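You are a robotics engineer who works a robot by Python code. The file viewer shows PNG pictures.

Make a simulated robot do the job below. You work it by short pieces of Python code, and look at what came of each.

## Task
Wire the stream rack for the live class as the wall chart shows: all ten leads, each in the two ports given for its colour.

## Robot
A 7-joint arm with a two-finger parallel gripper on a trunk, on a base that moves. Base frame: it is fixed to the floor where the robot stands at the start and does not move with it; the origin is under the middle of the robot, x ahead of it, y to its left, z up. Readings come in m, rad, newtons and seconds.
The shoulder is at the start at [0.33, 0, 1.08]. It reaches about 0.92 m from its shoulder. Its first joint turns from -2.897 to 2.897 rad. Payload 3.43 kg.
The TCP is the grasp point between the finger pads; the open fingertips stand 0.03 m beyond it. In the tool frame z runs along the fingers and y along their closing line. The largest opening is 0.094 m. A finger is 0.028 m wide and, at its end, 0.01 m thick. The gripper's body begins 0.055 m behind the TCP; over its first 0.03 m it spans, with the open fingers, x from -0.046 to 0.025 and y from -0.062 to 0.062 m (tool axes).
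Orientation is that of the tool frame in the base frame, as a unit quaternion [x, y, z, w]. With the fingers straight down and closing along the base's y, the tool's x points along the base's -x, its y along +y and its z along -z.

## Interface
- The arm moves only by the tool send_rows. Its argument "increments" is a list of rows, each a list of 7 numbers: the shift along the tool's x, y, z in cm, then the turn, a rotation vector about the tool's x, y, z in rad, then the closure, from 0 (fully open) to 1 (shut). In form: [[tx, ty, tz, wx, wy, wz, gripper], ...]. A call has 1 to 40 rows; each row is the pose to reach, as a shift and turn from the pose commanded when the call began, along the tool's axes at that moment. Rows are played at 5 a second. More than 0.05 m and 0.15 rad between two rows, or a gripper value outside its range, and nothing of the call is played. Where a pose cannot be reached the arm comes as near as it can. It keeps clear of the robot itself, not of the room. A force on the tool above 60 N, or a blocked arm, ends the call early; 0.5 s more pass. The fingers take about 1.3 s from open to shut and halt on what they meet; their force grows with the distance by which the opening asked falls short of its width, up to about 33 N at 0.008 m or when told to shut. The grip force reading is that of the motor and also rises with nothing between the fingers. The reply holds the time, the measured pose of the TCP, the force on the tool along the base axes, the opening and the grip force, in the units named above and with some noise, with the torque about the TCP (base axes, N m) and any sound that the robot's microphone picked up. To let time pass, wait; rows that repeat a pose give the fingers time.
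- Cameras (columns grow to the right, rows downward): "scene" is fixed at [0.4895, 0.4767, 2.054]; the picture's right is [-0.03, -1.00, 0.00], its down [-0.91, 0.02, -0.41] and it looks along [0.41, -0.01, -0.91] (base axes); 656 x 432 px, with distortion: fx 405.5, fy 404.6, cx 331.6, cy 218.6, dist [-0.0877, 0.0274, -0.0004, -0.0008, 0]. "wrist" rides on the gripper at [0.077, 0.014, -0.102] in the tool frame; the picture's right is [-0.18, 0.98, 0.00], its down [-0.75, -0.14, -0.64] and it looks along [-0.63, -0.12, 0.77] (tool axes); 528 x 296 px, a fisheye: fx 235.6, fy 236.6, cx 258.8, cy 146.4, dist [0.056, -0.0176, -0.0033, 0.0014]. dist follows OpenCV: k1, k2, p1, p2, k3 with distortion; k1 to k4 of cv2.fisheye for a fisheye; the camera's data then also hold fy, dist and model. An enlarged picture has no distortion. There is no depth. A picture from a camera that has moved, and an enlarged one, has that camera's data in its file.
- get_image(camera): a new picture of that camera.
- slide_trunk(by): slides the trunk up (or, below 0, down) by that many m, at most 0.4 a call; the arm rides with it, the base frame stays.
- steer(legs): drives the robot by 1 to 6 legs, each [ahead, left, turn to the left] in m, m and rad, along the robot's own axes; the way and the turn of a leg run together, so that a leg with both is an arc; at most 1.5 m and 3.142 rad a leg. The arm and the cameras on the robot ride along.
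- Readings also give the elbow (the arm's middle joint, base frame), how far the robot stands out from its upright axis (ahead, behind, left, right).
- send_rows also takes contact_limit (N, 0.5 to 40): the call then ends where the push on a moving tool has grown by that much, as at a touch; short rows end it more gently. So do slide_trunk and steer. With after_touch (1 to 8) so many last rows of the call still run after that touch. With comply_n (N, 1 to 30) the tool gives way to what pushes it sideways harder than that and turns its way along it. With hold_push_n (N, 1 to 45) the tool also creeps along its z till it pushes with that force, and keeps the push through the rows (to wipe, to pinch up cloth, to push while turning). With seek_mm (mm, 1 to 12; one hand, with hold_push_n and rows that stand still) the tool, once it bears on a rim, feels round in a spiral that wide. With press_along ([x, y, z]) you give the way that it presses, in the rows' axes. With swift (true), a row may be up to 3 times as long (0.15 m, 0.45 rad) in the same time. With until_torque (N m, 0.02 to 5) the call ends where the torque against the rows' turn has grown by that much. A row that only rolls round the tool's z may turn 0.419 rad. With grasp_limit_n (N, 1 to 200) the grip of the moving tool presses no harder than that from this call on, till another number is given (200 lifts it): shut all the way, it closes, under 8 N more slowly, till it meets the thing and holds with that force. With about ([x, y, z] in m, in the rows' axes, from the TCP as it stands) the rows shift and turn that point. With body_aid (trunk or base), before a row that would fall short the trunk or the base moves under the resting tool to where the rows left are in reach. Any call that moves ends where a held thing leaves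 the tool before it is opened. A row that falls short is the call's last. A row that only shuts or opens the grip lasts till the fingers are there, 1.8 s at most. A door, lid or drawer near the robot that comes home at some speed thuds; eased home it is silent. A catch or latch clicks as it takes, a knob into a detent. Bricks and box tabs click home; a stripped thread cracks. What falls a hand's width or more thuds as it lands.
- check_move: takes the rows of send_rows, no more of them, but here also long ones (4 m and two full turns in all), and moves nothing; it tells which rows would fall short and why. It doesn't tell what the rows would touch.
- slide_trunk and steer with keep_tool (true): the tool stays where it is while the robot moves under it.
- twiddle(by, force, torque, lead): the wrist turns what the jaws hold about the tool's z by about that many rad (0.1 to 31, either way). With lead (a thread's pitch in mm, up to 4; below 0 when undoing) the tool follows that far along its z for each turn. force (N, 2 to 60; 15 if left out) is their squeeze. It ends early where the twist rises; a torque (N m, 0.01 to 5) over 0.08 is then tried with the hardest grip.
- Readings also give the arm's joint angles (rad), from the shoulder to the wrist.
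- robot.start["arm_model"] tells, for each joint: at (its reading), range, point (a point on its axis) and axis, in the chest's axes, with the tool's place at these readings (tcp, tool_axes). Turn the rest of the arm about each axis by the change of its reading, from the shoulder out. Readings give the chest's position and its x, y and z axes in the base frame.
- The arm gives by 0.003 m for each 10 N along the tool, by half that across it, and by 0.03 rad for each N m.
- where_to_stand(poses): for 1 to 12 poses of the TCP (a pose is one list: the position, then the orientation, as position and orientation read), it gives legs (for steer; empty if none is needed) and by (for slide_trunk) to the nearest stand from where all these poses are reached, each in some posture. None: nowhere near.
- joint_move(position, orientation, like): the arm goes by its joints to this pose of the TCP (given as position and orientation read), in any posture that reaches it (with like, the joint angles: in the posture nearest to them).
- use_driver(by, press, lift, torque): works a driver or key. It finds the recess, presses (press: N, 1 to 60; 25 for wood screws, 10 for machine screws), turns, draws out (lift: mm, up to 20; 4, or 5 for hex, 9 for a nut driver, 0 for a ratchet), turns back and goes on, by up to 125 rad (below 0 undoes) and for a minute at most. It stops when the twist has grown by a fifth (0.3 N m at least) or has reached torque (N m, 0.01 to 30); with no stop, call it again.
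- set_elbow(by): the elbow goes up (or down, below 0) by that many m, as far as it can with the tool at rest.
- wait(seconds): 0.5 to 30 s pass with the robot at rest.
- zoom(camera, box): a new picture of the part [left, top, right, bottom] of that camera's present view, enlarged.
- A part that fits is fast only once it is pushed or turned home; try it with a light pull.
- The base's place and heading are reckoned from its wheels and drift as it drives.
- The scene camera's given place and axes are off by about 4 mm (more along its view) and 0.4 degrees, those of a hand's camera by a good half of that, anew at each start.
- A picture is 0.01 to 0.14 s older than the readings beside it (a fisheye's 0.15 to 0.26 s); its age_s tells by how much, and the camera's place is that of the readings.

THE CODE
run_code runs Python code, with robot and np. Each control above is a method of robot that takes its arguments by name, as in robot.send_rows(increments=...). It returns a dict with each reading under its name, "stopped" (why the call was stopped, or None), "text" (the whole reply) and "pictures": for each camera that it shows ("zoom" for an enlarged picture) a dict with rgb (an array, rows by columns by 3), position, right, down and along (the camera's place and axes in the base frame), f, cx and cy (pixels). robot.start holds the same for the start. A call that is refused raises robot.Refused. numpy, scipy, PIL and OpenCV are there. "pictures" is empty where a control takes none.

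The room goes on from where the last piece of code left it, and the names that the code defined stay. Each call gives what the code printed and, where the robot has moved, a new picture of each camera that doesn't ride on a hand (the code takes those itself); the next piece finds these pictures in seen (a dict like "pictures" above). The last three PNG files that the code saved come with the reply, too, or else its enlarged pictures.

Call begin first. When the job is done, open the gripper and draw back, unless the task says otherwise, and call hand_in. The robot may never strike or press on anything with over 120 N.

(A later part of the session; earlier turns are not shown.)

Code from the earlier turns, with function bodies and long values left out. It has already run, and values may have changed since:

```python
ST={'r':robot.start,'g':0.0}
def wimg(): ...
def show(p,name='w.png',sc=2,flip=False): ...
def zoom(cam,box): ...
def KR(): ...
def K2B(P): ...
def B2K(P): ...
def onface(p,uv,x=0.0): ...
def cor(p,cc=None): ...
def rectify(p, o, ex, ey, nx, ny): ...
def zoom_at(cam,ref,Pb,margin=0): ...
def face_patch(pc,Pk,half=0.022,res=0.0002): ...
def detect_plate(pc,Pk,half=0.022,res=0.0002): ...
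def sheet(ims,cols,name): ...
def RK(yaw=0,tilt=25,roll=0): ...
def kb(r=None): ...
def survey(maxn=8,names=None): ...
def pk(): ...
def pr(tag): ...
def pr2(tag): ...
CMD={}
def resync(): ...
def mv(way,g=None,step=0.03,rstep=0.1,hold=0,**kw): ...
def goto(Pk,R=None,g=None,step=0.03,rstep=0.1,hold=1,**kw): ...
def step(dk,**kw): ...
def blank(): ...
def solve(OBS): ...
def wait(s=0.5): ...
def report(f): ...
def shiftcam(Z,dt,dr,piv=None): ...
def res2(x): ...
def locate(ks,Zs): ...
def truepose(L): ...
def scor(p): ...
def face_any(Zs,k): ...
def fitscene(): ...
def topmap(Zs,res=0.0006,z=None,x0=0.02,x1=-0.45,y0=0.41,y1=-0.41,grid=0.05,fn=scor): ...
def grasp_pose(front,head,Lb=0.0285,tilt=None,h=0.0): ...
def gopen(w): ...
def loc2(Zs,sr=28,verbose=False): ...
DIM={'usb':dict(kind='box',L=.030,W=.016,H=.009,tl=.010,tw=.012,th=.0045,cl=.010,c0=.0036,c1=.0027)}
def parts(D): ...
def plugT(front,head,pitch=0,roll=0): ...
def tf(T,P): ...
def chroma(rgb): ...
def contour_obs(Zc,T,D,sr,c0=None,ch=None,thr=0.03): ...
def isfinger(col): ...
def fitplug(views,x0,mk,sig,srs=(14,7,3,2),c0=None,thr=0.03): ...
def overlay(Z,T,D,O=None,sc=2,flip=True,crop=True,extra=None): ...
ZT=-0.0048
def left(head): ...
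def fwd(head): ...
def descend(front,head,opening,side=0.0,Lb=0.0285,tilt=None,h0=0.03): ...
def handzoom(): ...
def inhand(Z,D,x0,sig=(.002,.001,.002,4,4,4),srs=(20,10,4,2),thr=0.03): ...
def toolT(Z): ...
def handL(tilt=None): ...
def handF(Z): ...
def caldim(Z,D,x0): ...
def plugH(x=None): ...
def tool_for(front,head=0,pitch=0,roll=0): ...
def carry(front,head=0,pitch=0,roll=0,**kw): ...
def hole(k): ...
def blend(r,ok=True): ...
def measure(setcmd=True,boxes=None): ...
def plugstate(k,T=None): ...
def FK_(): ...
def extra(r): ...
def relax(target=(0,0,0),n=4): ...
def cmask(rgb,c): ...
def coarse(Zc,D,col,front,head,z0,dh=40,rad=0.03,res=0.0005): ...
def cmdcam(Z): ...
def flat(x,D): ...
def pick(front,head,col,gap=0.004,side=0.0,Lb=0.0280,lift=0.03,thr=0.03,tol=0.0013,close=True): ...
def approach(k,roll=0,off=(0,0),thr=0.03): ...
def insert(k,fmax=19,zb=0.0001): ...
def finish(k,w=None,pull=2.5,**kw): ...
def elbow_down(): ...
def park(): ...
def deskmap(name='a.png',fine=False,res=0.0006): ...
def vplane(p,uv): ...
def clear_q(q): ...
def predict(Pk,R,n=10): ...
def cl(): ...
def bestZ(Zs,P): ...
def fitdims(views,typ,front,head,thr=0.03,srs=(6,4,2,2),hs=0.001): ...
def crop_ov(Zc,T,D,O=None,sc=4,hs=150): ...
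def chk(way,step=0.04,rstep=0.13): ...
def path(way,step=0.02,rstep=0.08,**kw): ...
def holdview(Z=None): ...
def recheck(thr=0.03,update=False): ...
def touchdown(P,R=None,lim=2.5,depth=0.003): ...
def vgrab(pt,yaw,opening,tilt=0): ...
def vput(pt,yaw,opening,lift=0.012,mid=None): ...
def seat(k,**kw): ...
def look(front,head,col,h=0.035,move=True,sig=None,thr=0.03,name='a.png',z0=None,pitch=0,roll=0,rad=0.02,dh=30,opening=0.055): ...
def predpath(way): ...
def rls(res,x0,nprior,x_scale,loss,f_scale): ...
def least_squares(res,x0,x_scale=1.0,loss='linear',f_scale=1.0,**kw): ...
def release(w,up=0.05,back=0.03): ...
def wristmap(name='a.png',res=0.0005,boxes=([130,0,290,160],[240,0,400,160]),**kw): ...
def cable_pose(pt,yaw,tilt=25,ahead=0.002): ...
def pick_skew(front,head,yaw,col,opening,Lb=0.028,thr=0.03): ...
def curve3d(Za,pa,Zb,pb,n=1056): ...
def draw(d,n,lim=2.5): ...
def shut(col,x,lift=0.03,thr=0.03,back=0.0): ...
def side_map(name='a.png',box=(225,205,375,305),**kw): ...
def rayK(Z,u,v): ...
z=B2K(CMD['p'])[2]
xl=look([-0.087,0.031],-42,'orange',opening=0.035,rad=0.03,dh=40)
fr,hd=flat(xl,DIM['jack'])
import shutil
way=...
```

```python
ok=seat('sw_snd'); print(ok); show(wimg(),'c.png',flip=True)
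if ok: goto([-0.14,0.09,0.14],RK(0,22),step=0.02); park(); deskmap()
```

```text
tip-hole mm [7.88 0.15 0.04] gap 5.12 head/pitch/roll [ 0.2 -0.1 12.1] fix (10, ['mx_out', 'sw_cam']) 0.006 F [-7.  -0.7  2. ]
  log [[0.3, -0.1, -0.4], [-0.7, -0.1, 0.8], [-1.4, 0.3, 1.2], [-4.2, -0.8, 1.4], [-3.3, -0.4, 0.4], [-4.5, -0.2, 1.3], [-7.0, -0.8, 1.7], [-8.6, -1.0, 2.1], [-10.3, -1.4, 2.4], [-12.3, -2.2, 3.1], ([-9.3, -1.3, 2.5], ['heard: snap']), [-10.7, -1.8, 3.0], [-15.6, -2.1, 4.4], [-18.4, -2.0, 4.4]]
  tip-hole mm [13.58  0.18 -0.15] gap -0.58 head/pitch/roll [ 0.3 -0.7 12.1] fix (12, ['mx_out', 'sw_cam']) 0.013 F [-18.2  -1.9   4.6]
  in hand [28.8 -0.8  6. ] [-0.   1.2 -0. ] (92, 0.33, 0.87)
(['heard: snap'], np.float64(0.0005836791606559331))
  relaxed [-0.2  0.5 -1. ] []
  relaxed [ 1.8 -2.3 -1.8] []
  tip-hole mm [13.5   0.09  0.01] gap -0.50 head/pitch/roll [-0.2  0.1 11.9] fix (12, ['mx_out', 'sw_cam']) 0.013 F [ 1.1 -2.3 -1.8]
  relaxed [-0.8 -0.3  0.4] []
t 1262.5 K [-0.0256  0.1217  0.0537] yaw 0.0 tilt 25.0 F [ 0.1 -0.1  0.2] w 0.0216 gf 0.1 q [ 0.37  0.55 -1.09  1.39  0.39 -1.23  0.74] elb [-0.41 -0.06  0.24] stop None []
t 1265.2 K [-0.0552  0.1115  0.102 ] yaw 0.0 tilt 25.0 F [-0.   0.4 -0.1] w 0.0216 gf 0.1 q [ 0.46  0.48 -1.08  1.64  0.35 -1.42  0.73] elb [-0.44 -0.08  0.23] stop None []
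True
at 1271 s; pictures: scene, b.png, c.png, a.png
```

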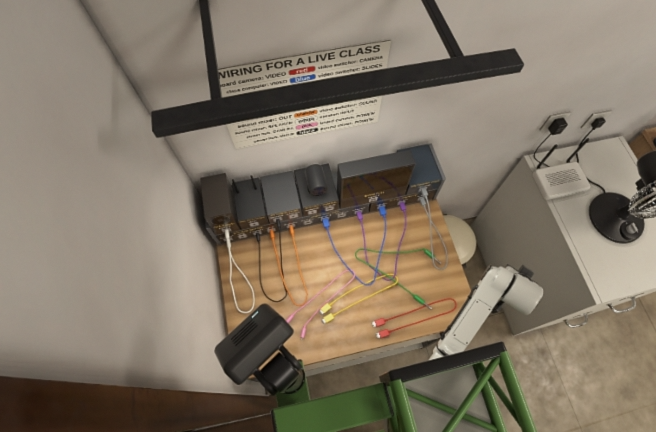

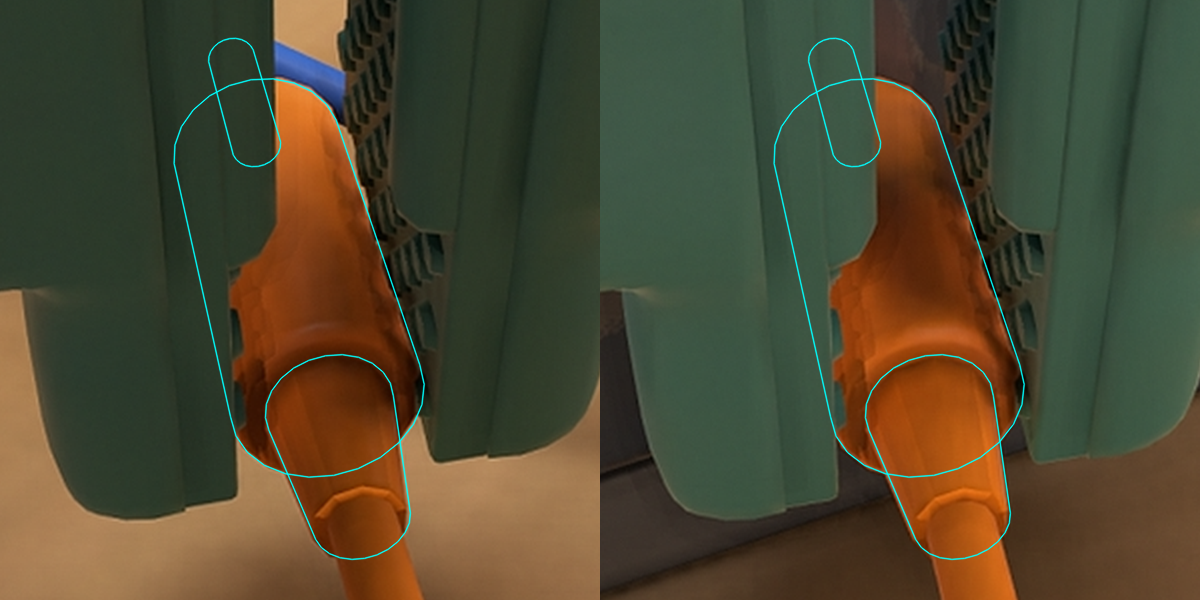

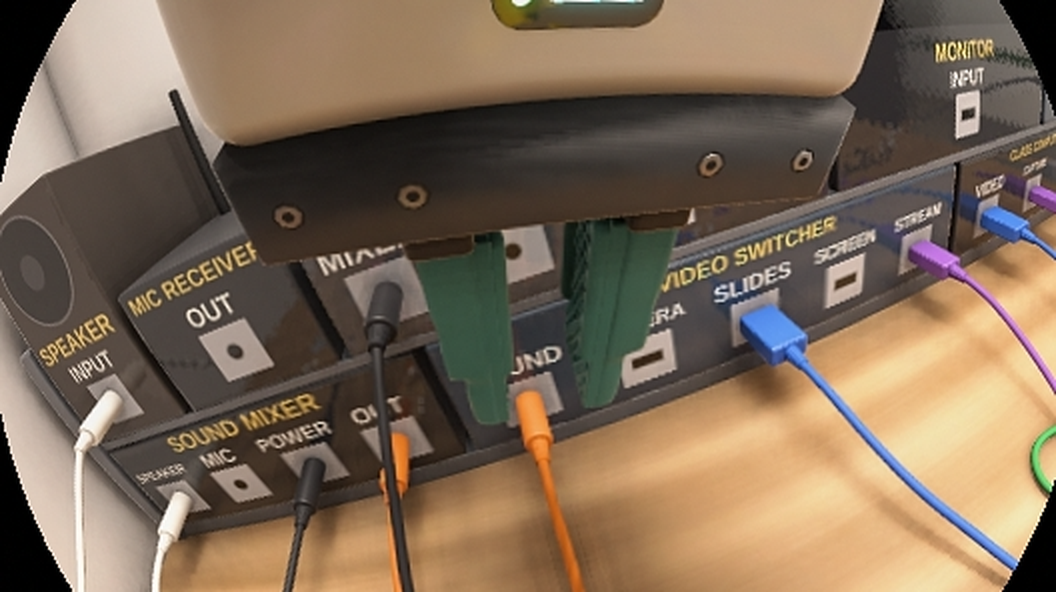

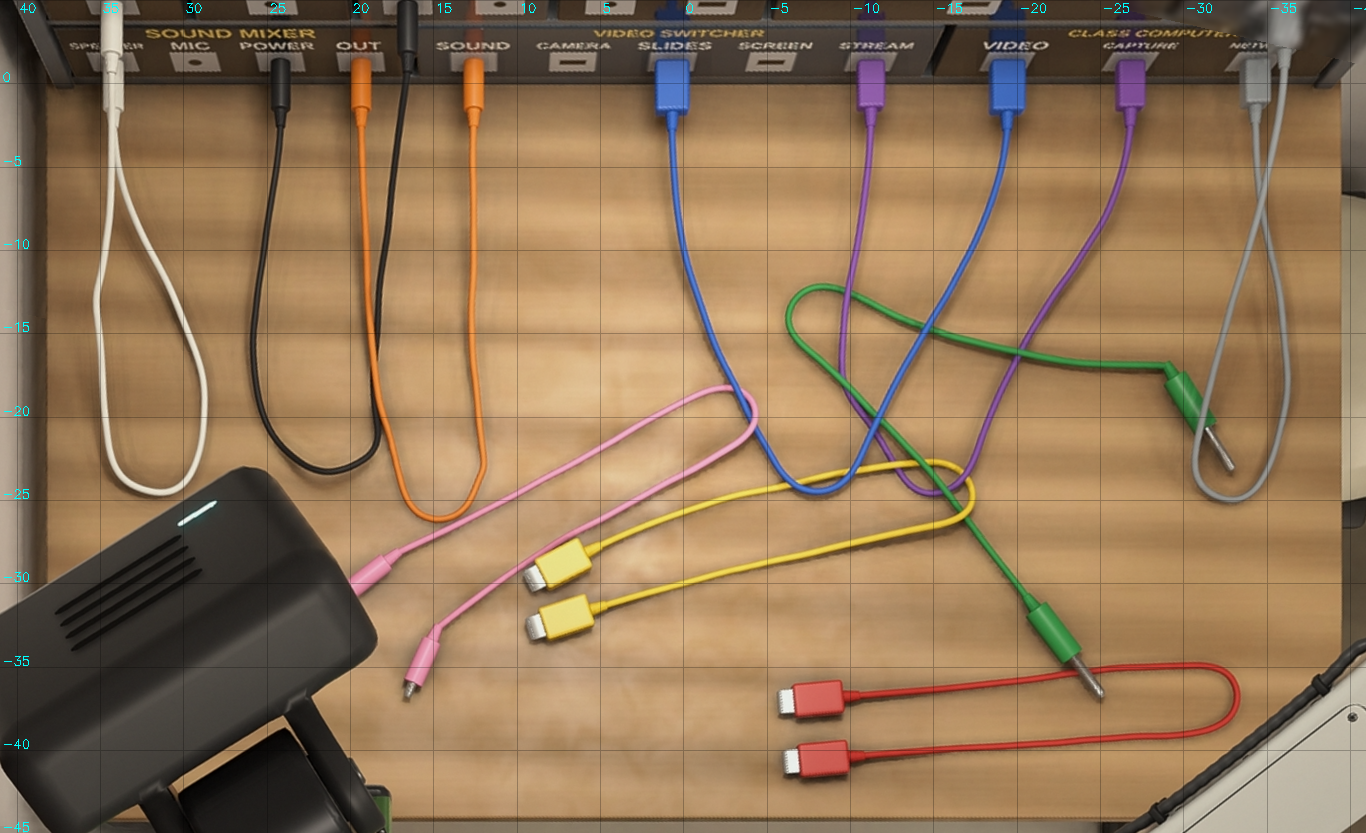

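```python
P,R=cable_pose([-0.143,-0.063],0,30)
goto([-0.25,-0.2,0.16],RK(-15,30),step=0.04,rstep=0.12); goto(P+[0,0,0.09],R,step=0.03); goto(P+[0,0,0.035],R,g=gopen(0.013),hold=3); wait(0.7); kb()
w=wristmap('a.png',res=0.0002,x0=-0.09,x1=-0.21,y0=0.0,y1=-0.14,grid=0.01)
```

```text
t 1276.6 K [-0.1481 -0.0627  0.0635] yaw -0.0 tilt 29.9 F [0.2 0.1 0.3] w 0.0128 gf 0.0 q [ 1.01  0.01 -1.08  1.88 -0.03 -1.36  0.07] elb [-0.58 -0.02  0.17] stop None []
at 1277 s; pictures: scene, a.png
```

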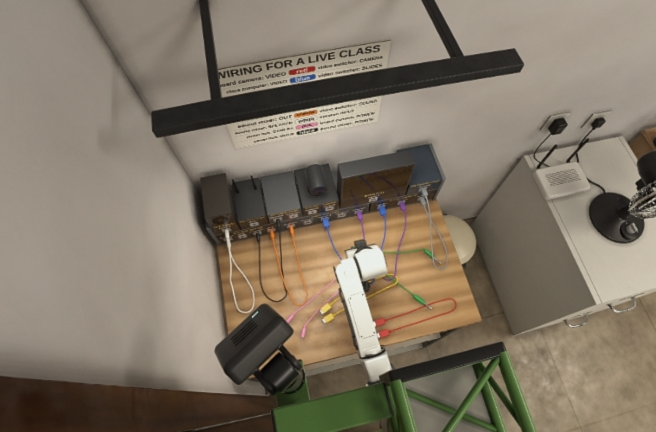

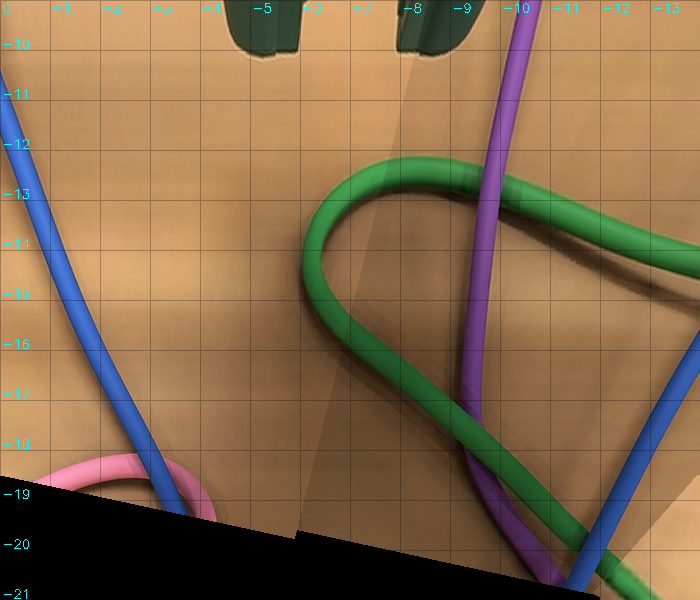

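```python
P,R=cable_pose([-0.1440,-0.0622],0,30)
goto(P+[0,0,0.02],R); touchdown(P,R); kb(); dz=(pk()-P); print(dz.round(4)); wait(0.5); show(zoom('wrist',[190,20,330,150]),'b.png',sc=1,flip=True)
if dz[2]<0.0015:
    step([0,0,0],g=1.0,hold=3); wait(0.7); r=kb()
    draw([-0.005,0.05,0.025],4); draw([-0.005,0.08,0.05],6)
    side_map('a.png',box=(300,205,470,325),y1=-0.4,y0=0.15,x0=0.02,x1=-0.42)
```

```text
t 1280.6 K [-0.1487 -0.0614  0.0288] yaw -0.0 tilt 30.1 F [0.5 0.4 1.8] w 0.0128 gf 0.1 q [ 1.01 -0.02 -1.06  1.79 -0.04 -1.25  0.04] elb [-0.58 -0.01  0.17] stop None []
[0.0001 0.0008 0.0006]
t 1283.2 K [-0.1488 -0.0616  0.0288] yaw -0.2 tilt 30.1 F [-0.3 -0.6  1.1] w 0.0021 gf 33.1 q [ 1.01 -0.02 -1.06  1.79 -0.04 -1.26  0.04] elb [-0.58 -0.01  0.17] stop None []
[-0.3 -0.3  0. ] [] [-0.5  0.1 -0.1] [] [-0.5 -0.1 -0.2] [] [ 0.3 -0.2 -0.1] [] 
t 1287.7 K [-0.1533 -0.0116  0.0521] yaw -0.0 tilt 30.1 F [-0.3 -0.2  0.3] w 0.0021 gf 32.7 q [ 0.93 -0.04 -1.11  1.86 -0.12 -1.32  0.16] elb [-0.59  0.    0.17] stop None []
[-0.4 -0.5  0.2] [] [ 0.1 -0.2  0.4] [] [ 0.1 -0.1  0.2] [] [ 0.2 -0.  -0.1] [] [-0.   0.3 -0. ] [] [ 0.1 -0.2  0.2] [] 
t 1293.7 K [-0.1594  0.0672  0.1023] yaw -0.2 tilt 30.1 F [-0.1 -0.3 -0.3] w 0.0021 gf 33.1 q [ 0.77  0.05 -1.23  1.95 -0.18 -1.49  0.43] elb [-0.57 -0.01  0.17] stop None []
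at 1294 s; pictures: scene, b.png, a.png
```

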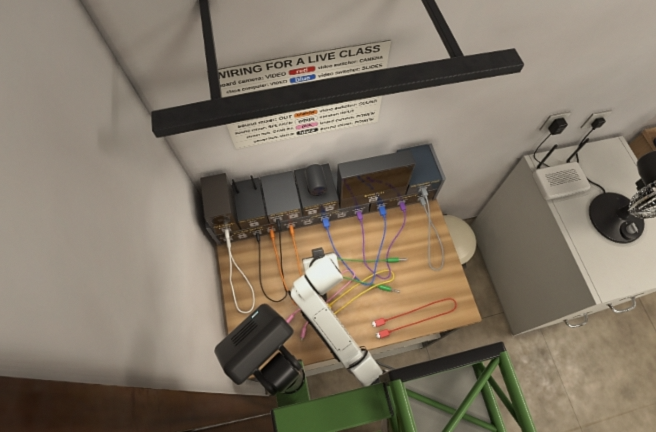

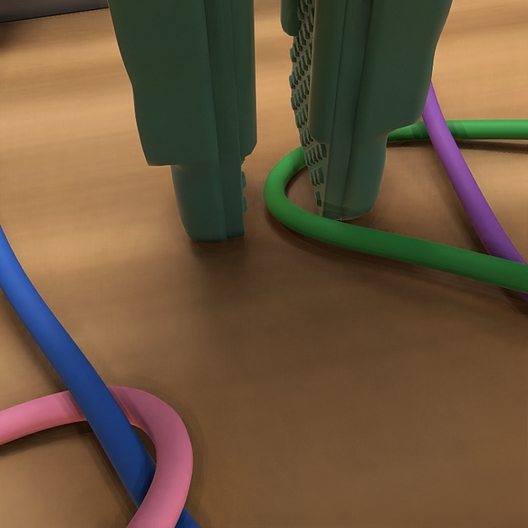

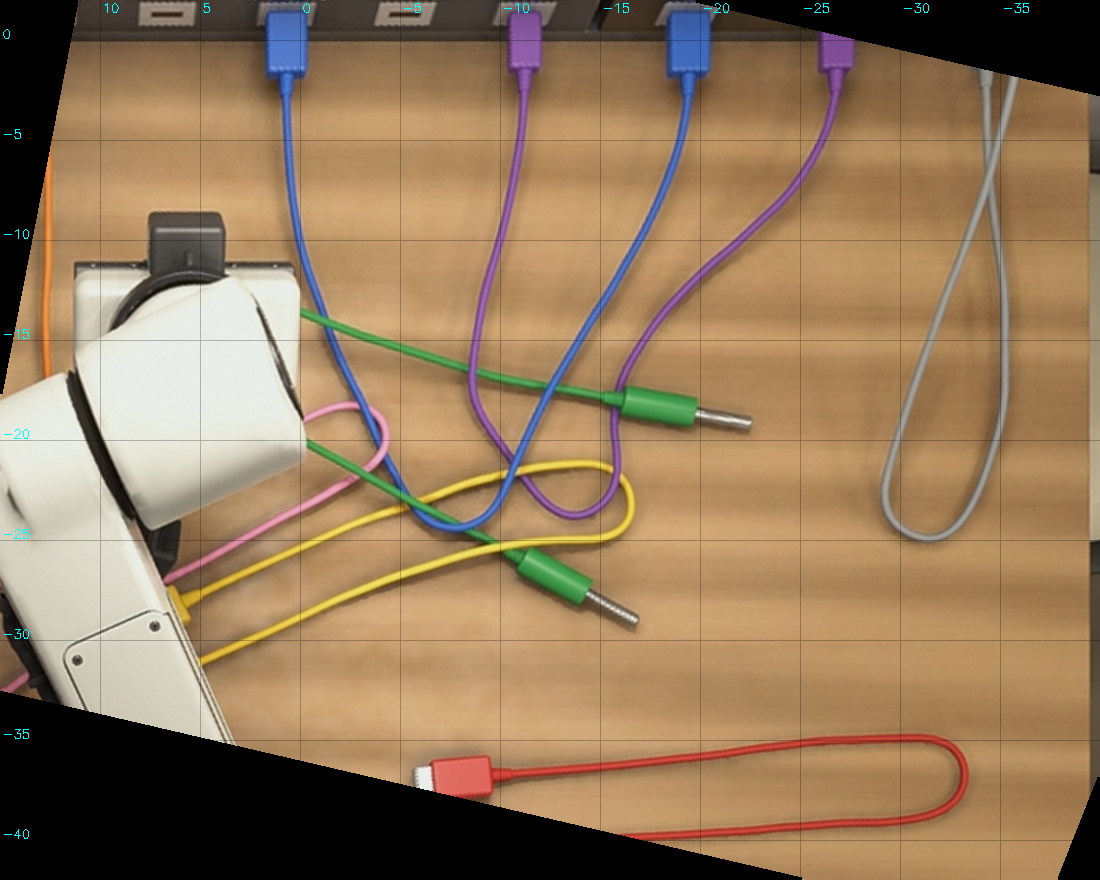

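```python
draw([0.0,0.06,0.05],5); draw([0.0,0.01,0.08],5); cl()
side_map('a.png',box=(280,205,450,325),y1=-0.35,y0=0.2,x0=0.02,x1=-0.42)
```

```text
[ 0.2 -0.  -0.1] [] [-0.3 -0.2 -0.4] [] [-0.  -0.2 -0.4] [] [-0.  -0.5 -0. ] [] [ 0.  -0.5 -0.6] [] 
t 1298.7 K [-0.1595  0.1277  0.1539] yaw -0.0 tilt 30.1 F [-0.2 -0.8 -0.2] w 0.0021 gf 32.8 q [ 0.59  0.25 -1.31  2.01 -0.11 -1.68  0.72] elb [-0.51 -0.05  0.19] stop None []
[ 0.3 -0.4 -0.6] [] [ 0.1 -0.5 -0.5] [] [ 0.  -0.5  0.1] [] [ 0.  -0.9 -0.3] [] [-0.1 -0.6 -0.2] [] 
t 1304.7 K [-0.1584  0.1381  0.2321] yaw -0.2 tilt 30.1 F [ 0.  -0.4 -0.5] w 0.0021 gf 33.2 q [ 0.42  0.42 -1.2   2.14  0.01 -1.92  0.82] elb [-0.45 -0.05  0.21] stop None []
clear wrist/body/elbow/elbow-z [0.163 0.198 0.373 0.14 ]
at 1305 s; pictures: scene, a.png
```

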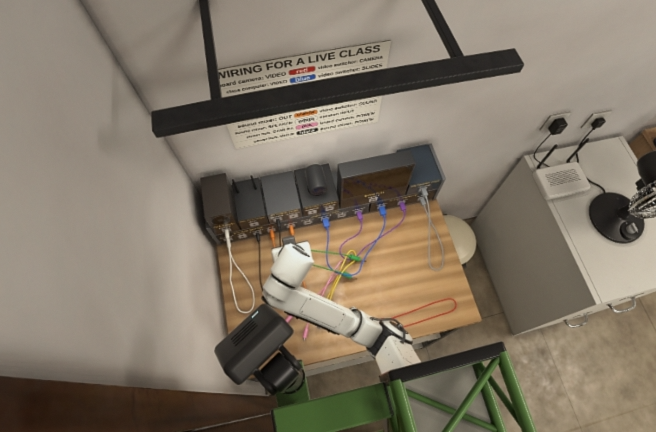

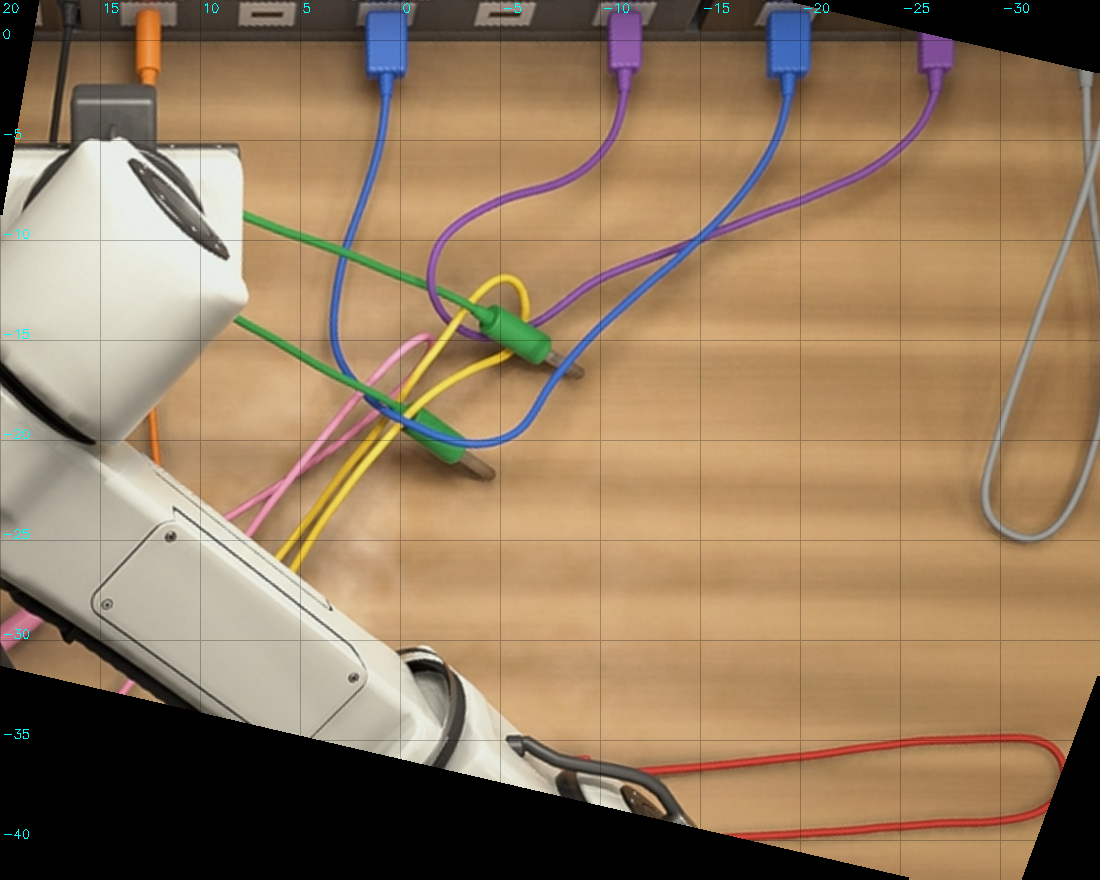

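```python
show(zoom('scene',[315,235,385,295]),'a.png',sc=2); show(wimg(),'b.png',flip=True)
```

```text
at 1305 s; pictures: a.png, b.png
```

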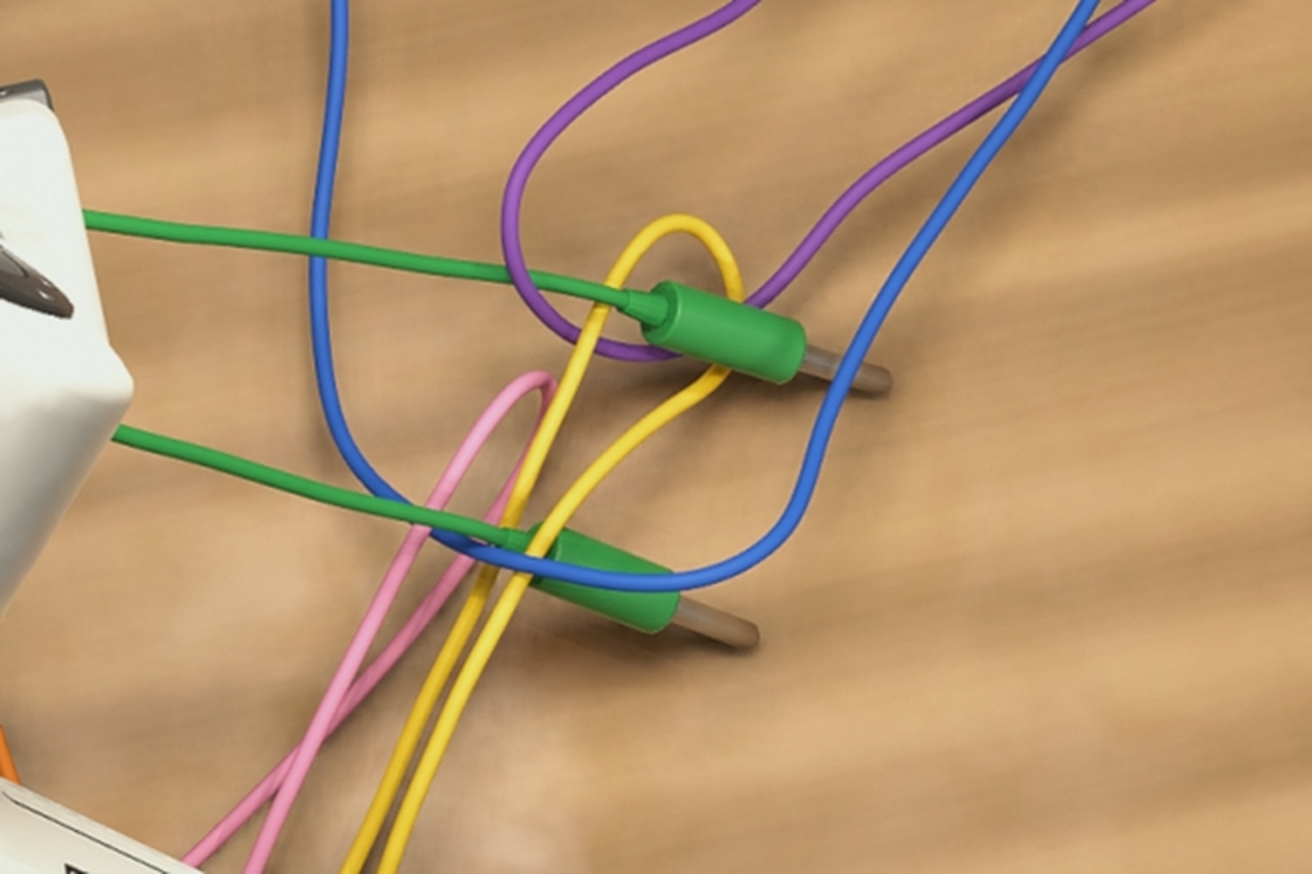

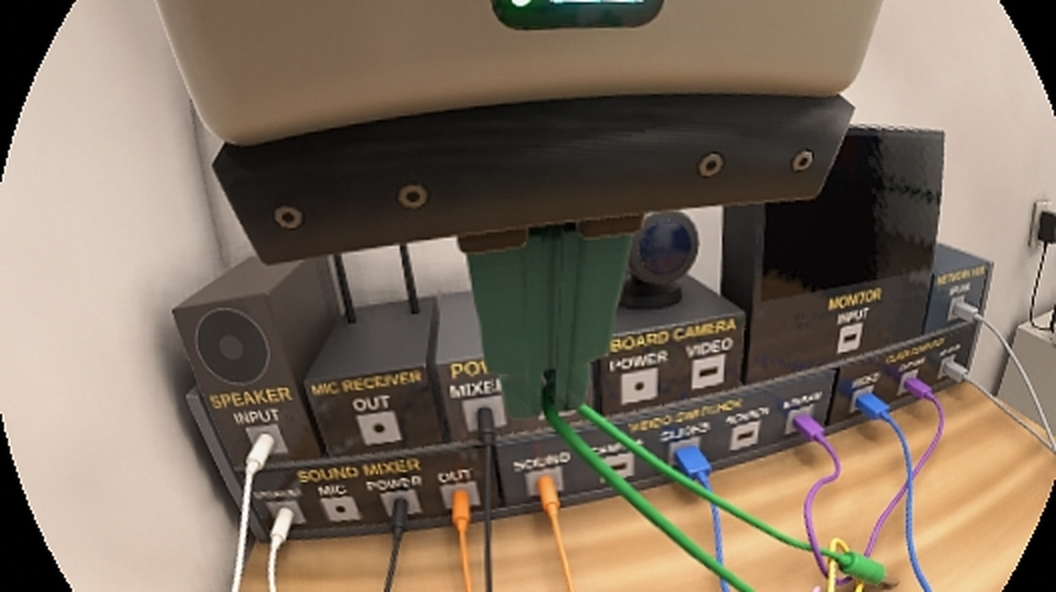

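```python
goto(B2K(CMD['p'])+[0,-0.01,0.015],RK(5,40),step=0.006); draw([0.0,-0.05,0.09],6,lim=2.0); cl()
show(zoom('scene',[290,215,400,305]),'a.png',sc=1.6)
```

```text
[-0.1 -0.4 -0.7] [] [ 0.6 -0.5 -0.4] [] [ 0.1 -0.3 -1.1] [] [ 0.7 -0.5 -0.3] [] [-0.3 -0.8 -0.6] [] [-0.1 -0.3 -0.4] [] 
t 1313.4 K [-0.1598  0.0793  0.3376] yaw 5.1 tilt 39.9 F [ 0.1 -0.  -0.5] w 0.002 gf 32.9 q [ 0.52  0.52 -1.13  2.39  0.1  -2.01  0.67] elb [-0.43 -0.09  0.23] stop None []
clear wrist/body/elbow/elbow-z [0.231 0.258 0.409 0.159]
at 1313 s; pictures: scene, a.png
```

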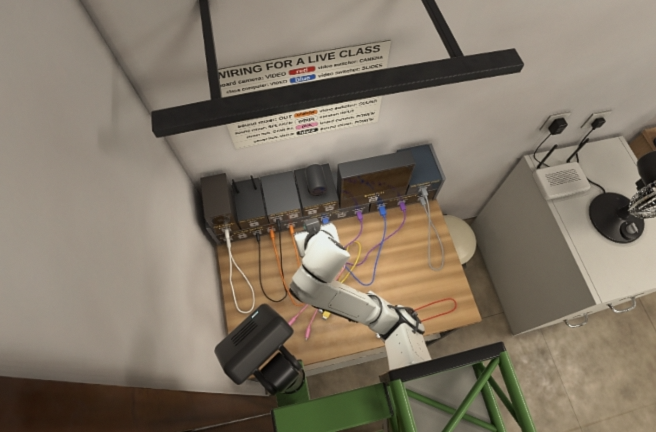

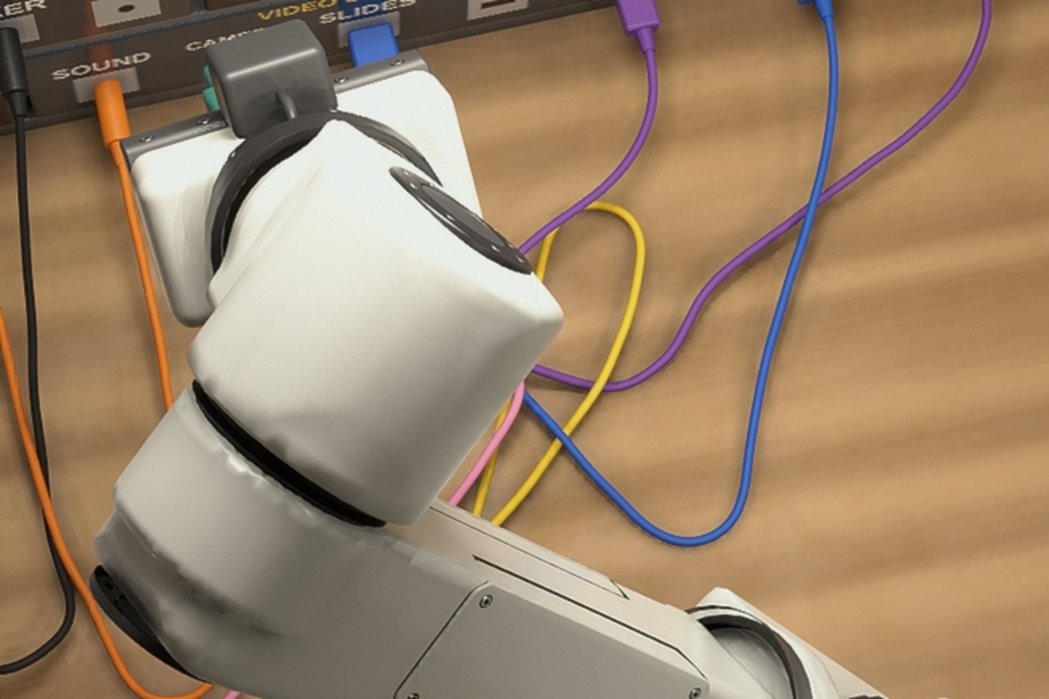

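```python
way=[(np.array([-0.15,0.075,0.365]),RK(30,46)),(np.array([-0.13,0.065,0.385]),RK(60,46)),(np.array([-0.11,0.06,0.39]),RK(90,45))]
print(chk(way)); path(way,step=0.008,rstep=0.06); wait(1.5); kb(); show(zoom('scene',[250,185,400,305]),'a.png',sc=1.6)
```

```text
('every row is in reach', 14)
t 1324.8 K [-0.11    0.0603  0.391 ] yaw 89.8 tilt 45.3 F [-0.3 -0.1 -0.5] w 0.0024 gf 33.1 q [ 0.71  0.91 -0.83  1.96  1.57 -1.76 -0.55] elb [-0.37 -0.2   0.34] stop None []
at 1325 s; pictures: scene, a.png
```

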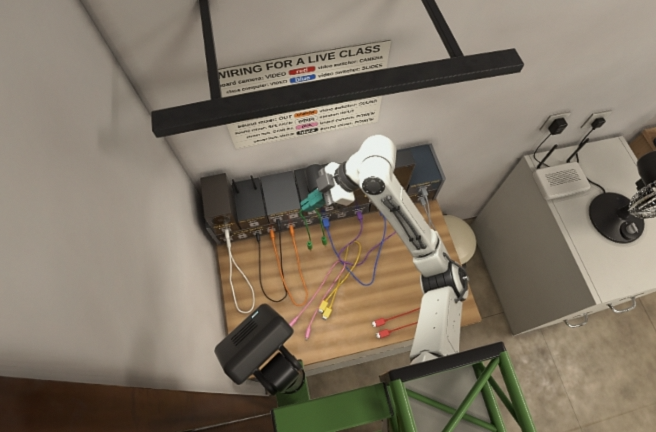

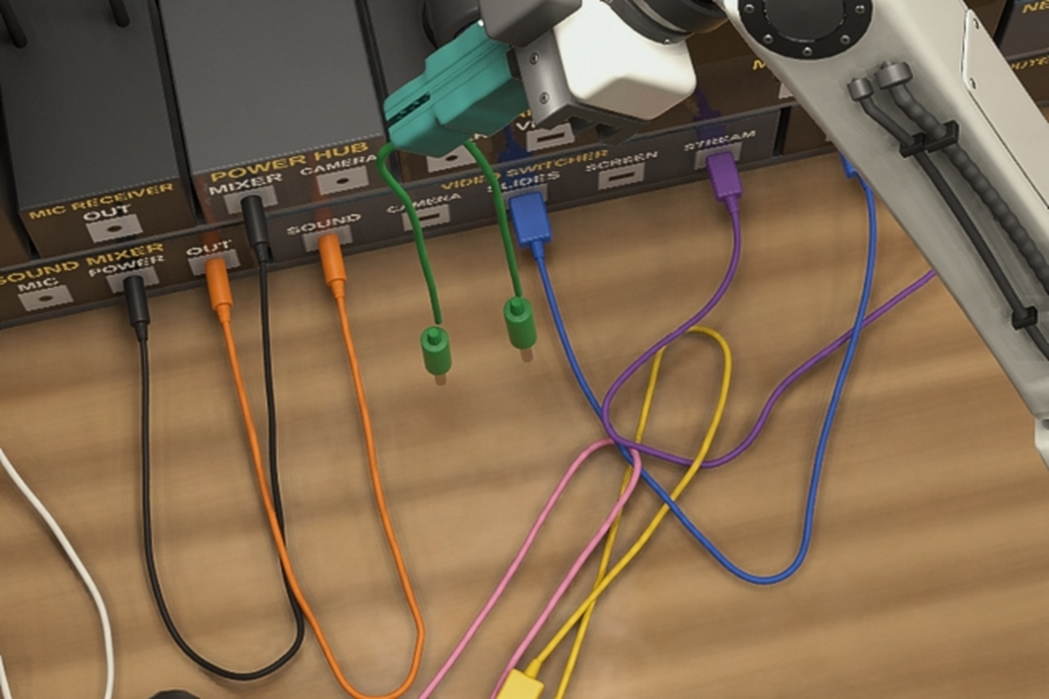

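```python
wait(1.5); Z=zoom('scene',[298,222,338,256]); show(Z,'a.png',sc=1.6); Z2=scor(zoom('scene',[250,185,400,305])); print(Z2['rgb'].shape)
for u,v in [(441,380),(527,358)]:
    o,d=rayK(Z2,u/1.6,v/1.6)
    print([(o+d*(z-o[2])/d[2]).round(3) for z in (0.03,0.06,0.09)])
```

```text
(437, 656, 3)
[array([-0.1 ,  0.08,  0.03]), array([-0.111,  0.081,  0.06 ]), array([-0.122,  0.082,  0.09 ])]
[array([-0.098,  0.03 ,  0.03 ]), array([-0.109,  0.032,  0.06 ]), array([-0.12 ,  0.034,  0.09 ])]
at 1330 s; pictures: scene, a.png
```

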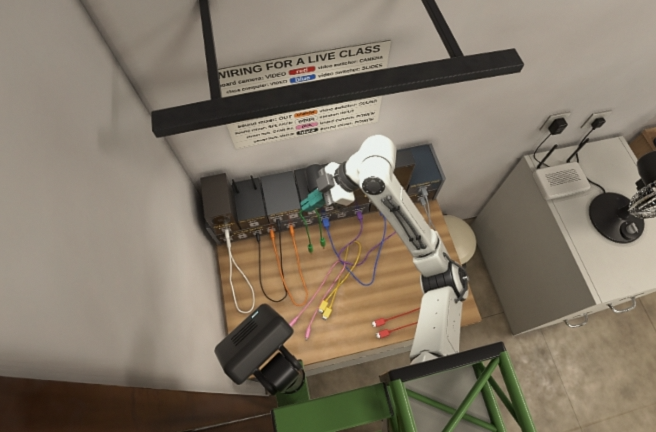

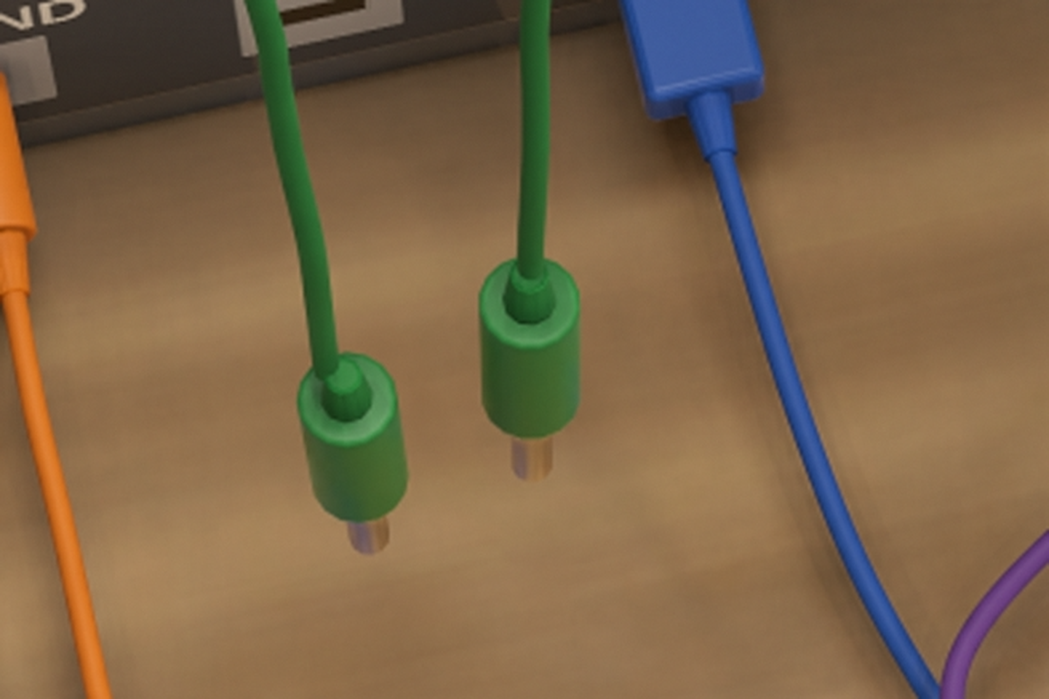

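```python
R=RK(90,45); y=0.073
way=[(np.array([x,y,z]),R) for x,z in [(-.08,.37),(-.08,.335),(-.11,.305),(-.185,.245),(-.27,.168),(-.325,.085),(-.335,.055)]]
print(chk(way)); path(way[:1],step=0.008); wait(1.0); path(way[1:],step=0.008); wait(0.6); kb(); show(zoom('scene',[250,205,400,325]),'a.png',sc=1.5)
```

```text
('every row is in reach', 14)
t 1350.9 K [-0.3361  0.0726  0.0544] yaw 89.7 tilt 44.7 F [-0.3 -0.3 -0. ] w 0.0019 gf 32.9 q [ 1.93  0.58 -2.34  2.18  1.07 -1.31 -1.03] elb [-0.66 -0.2   0.22] stop None []
at 1351 s; pictures: scene, a.png
```

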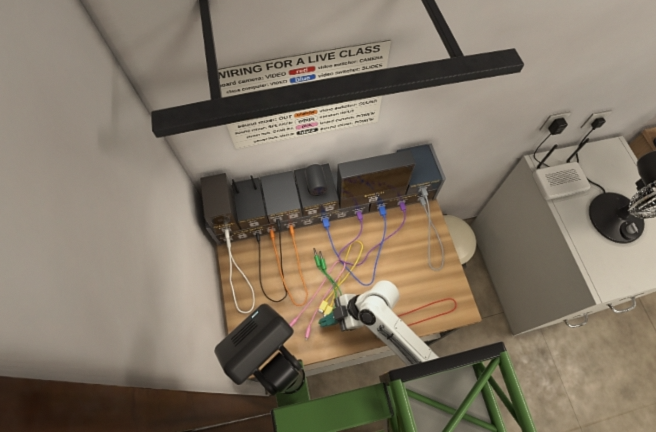

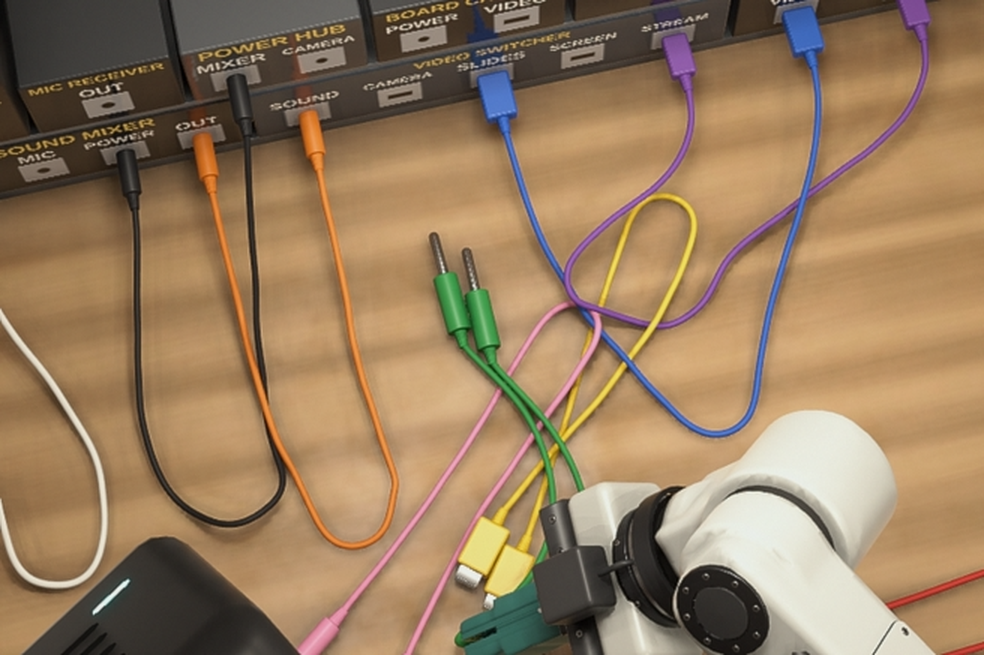

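```python
R=RK(90,45); y=0.073
up=[(np.array([x,y,z]),R) for x,z in [(-.32,.10),(-.265,.185),(-.18,.27),(-.11,.325),(-.09,.36),(-.075,.37)]]
print(chk(up)); path(up,step=0.008); wait(3); kb(); show(zoom('scene',[250,185,400,305]),'a.png',sc=1.5)
```

```text
('every row is in reach', 15)
t 1367.2 K [-0.0755  0.0733  0.3698] yaw 90.2 tilt 45.1 F [-0.1 -0.  -0.5] w 0.0019 gf 32.9 q [ 0.73  1.02 -1.    1.82  1.61 -1.58 -0.64] elb [-0.35 -0.21  0.37] stop None []
at 1367 s; pictures: scene, a.png
```

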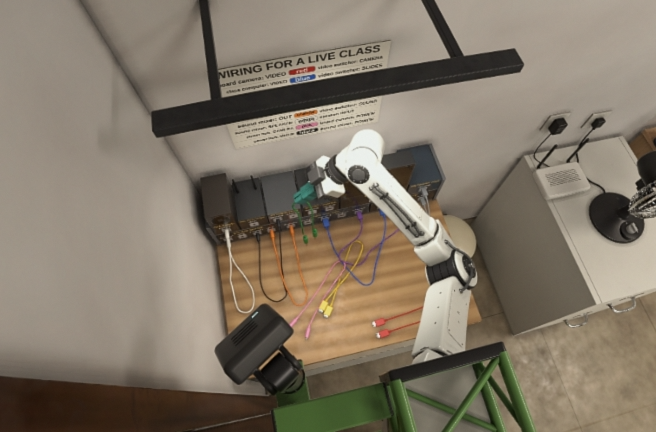

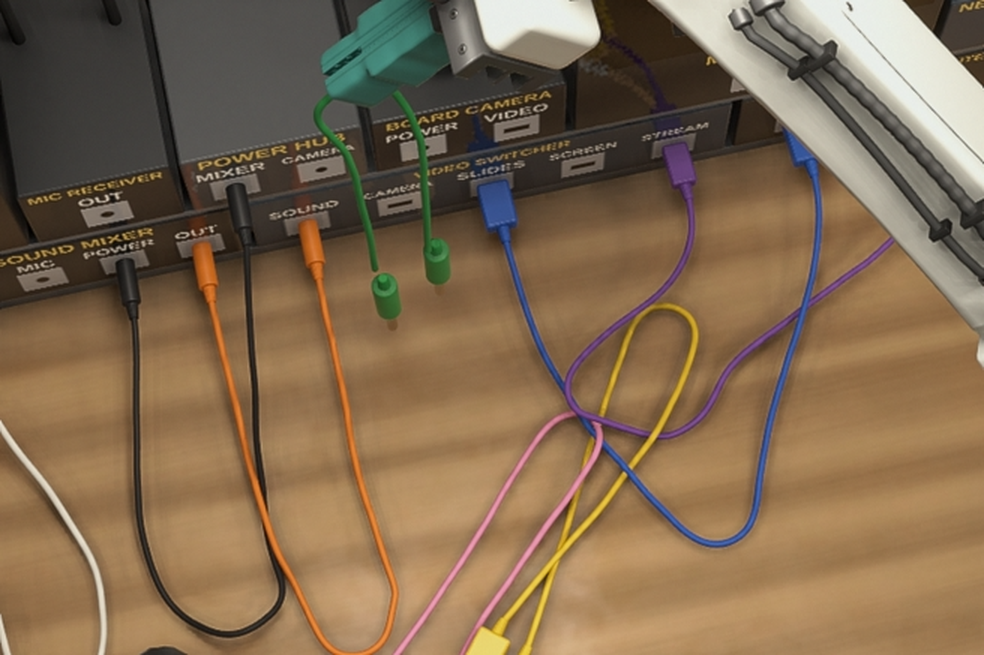

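```python
R=RK(90,45); y=0.070
way=[(np.array([x,y,z]),R) for x,z in [(-.068,.345),(-.072,.328),(-.125,.312),(-.185,.282),(-.25,.228),(-.315,.15),(-.355,.085),(-.365,.058)]]
print(chk(way)); path(way[:1],step=0.005); wait(1.5); path(way[1:4],step=0.008); wait(0.5); show(zoom('scene',[250,205,400,325]),'b.png',sc=1.2);  path(way[4:],step=0.008); wait(0.6); kb(); show(zoom('scene',[250,205,400,325]),'a.png',sc=1.5)
```

```text
('every row is in reach', 15)
t 1389.6 K [-0.3643  0.0698  0.0595] yaw 90.0 tilt 45.1 F [-0.2  0.1  0.1] w 0.0019 gf 32.8 q [ 2.    0.65 -2.44  2.24  1.06 -1.27 -1.03] elb [-0.68 -0.21  0.23] stop None []
at 1390 s; pictures: scene, b.png, a.png
```

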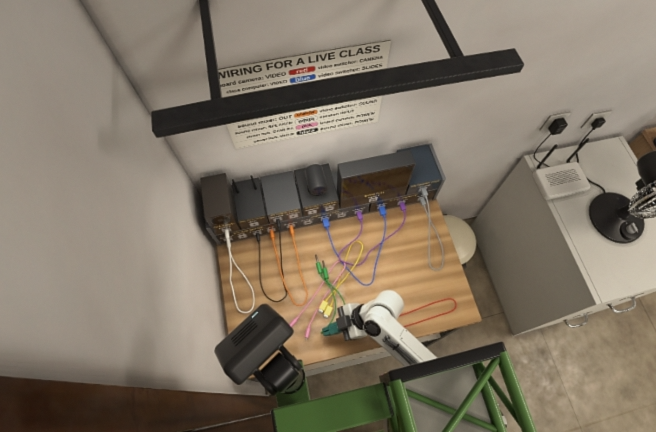

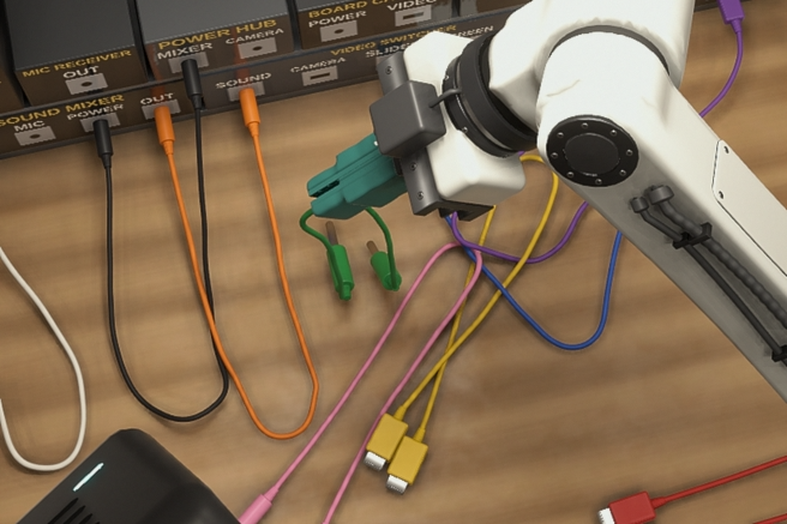

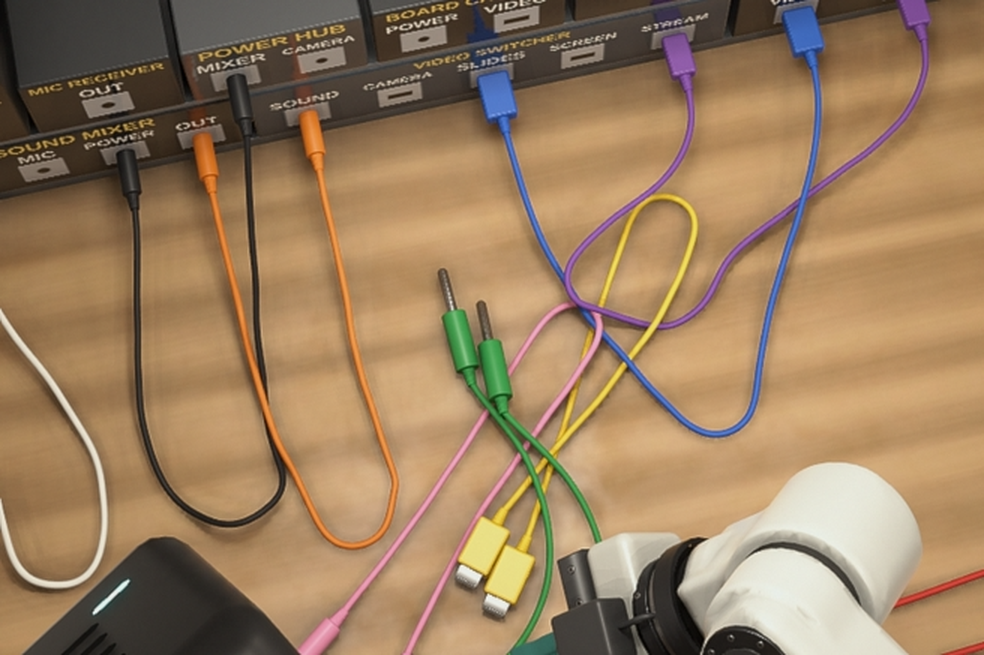

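```python
step([0,0,-0.02],step=0.004,contact_limit=2.0); step([0,0,0],g=gopen(0.018),hold=3); wait(0.8); step([0,-0.01,0.05],step=0.01); kb()
goto([-0.30,0.03,0.15],RK(45,35),step=0.03); goto([-0.18,0.07,0.11],RK(0,22),g=gopen(0.05),step=0.03); wait(0.8); kb(); cl()
w=wristmap('a.png',res=0.0002,x0=-0.08,x1=-0.23,y0=0.15,y1=-0.02,grid=0.01,z=ZT+0.007); show(w,'b.png',flip=True)
```

```text
t 1395.0 K [-0.3643  0.06    0.088 ] yaw 90.0 tilt 45.1 F [-0.9 -0.  -0.1] w 0.018 gf 0.1 q [ 2.    0.67 -2.39  2.33  1.09 -1.32 -0.98] elb [-0.68 -0.22  0.24] stop None []
t 1400.4 K [-0.1801  0.0706  0.1101] yaw -0.1 tilt 22.4 F [-0.1  0.1  0.1] w 0.0503 gf 0.0 q [ 1.69 -0.19 -1.99  1.96 -0.28 -1.65  0.19] elb [-0.58  0.06  0.18] stop None []
clear wrist/body/elbow/elbow-z [0.223 0.266 0.259 0.112]
at 1400 s; pictures: scene, a.png, b.png
```

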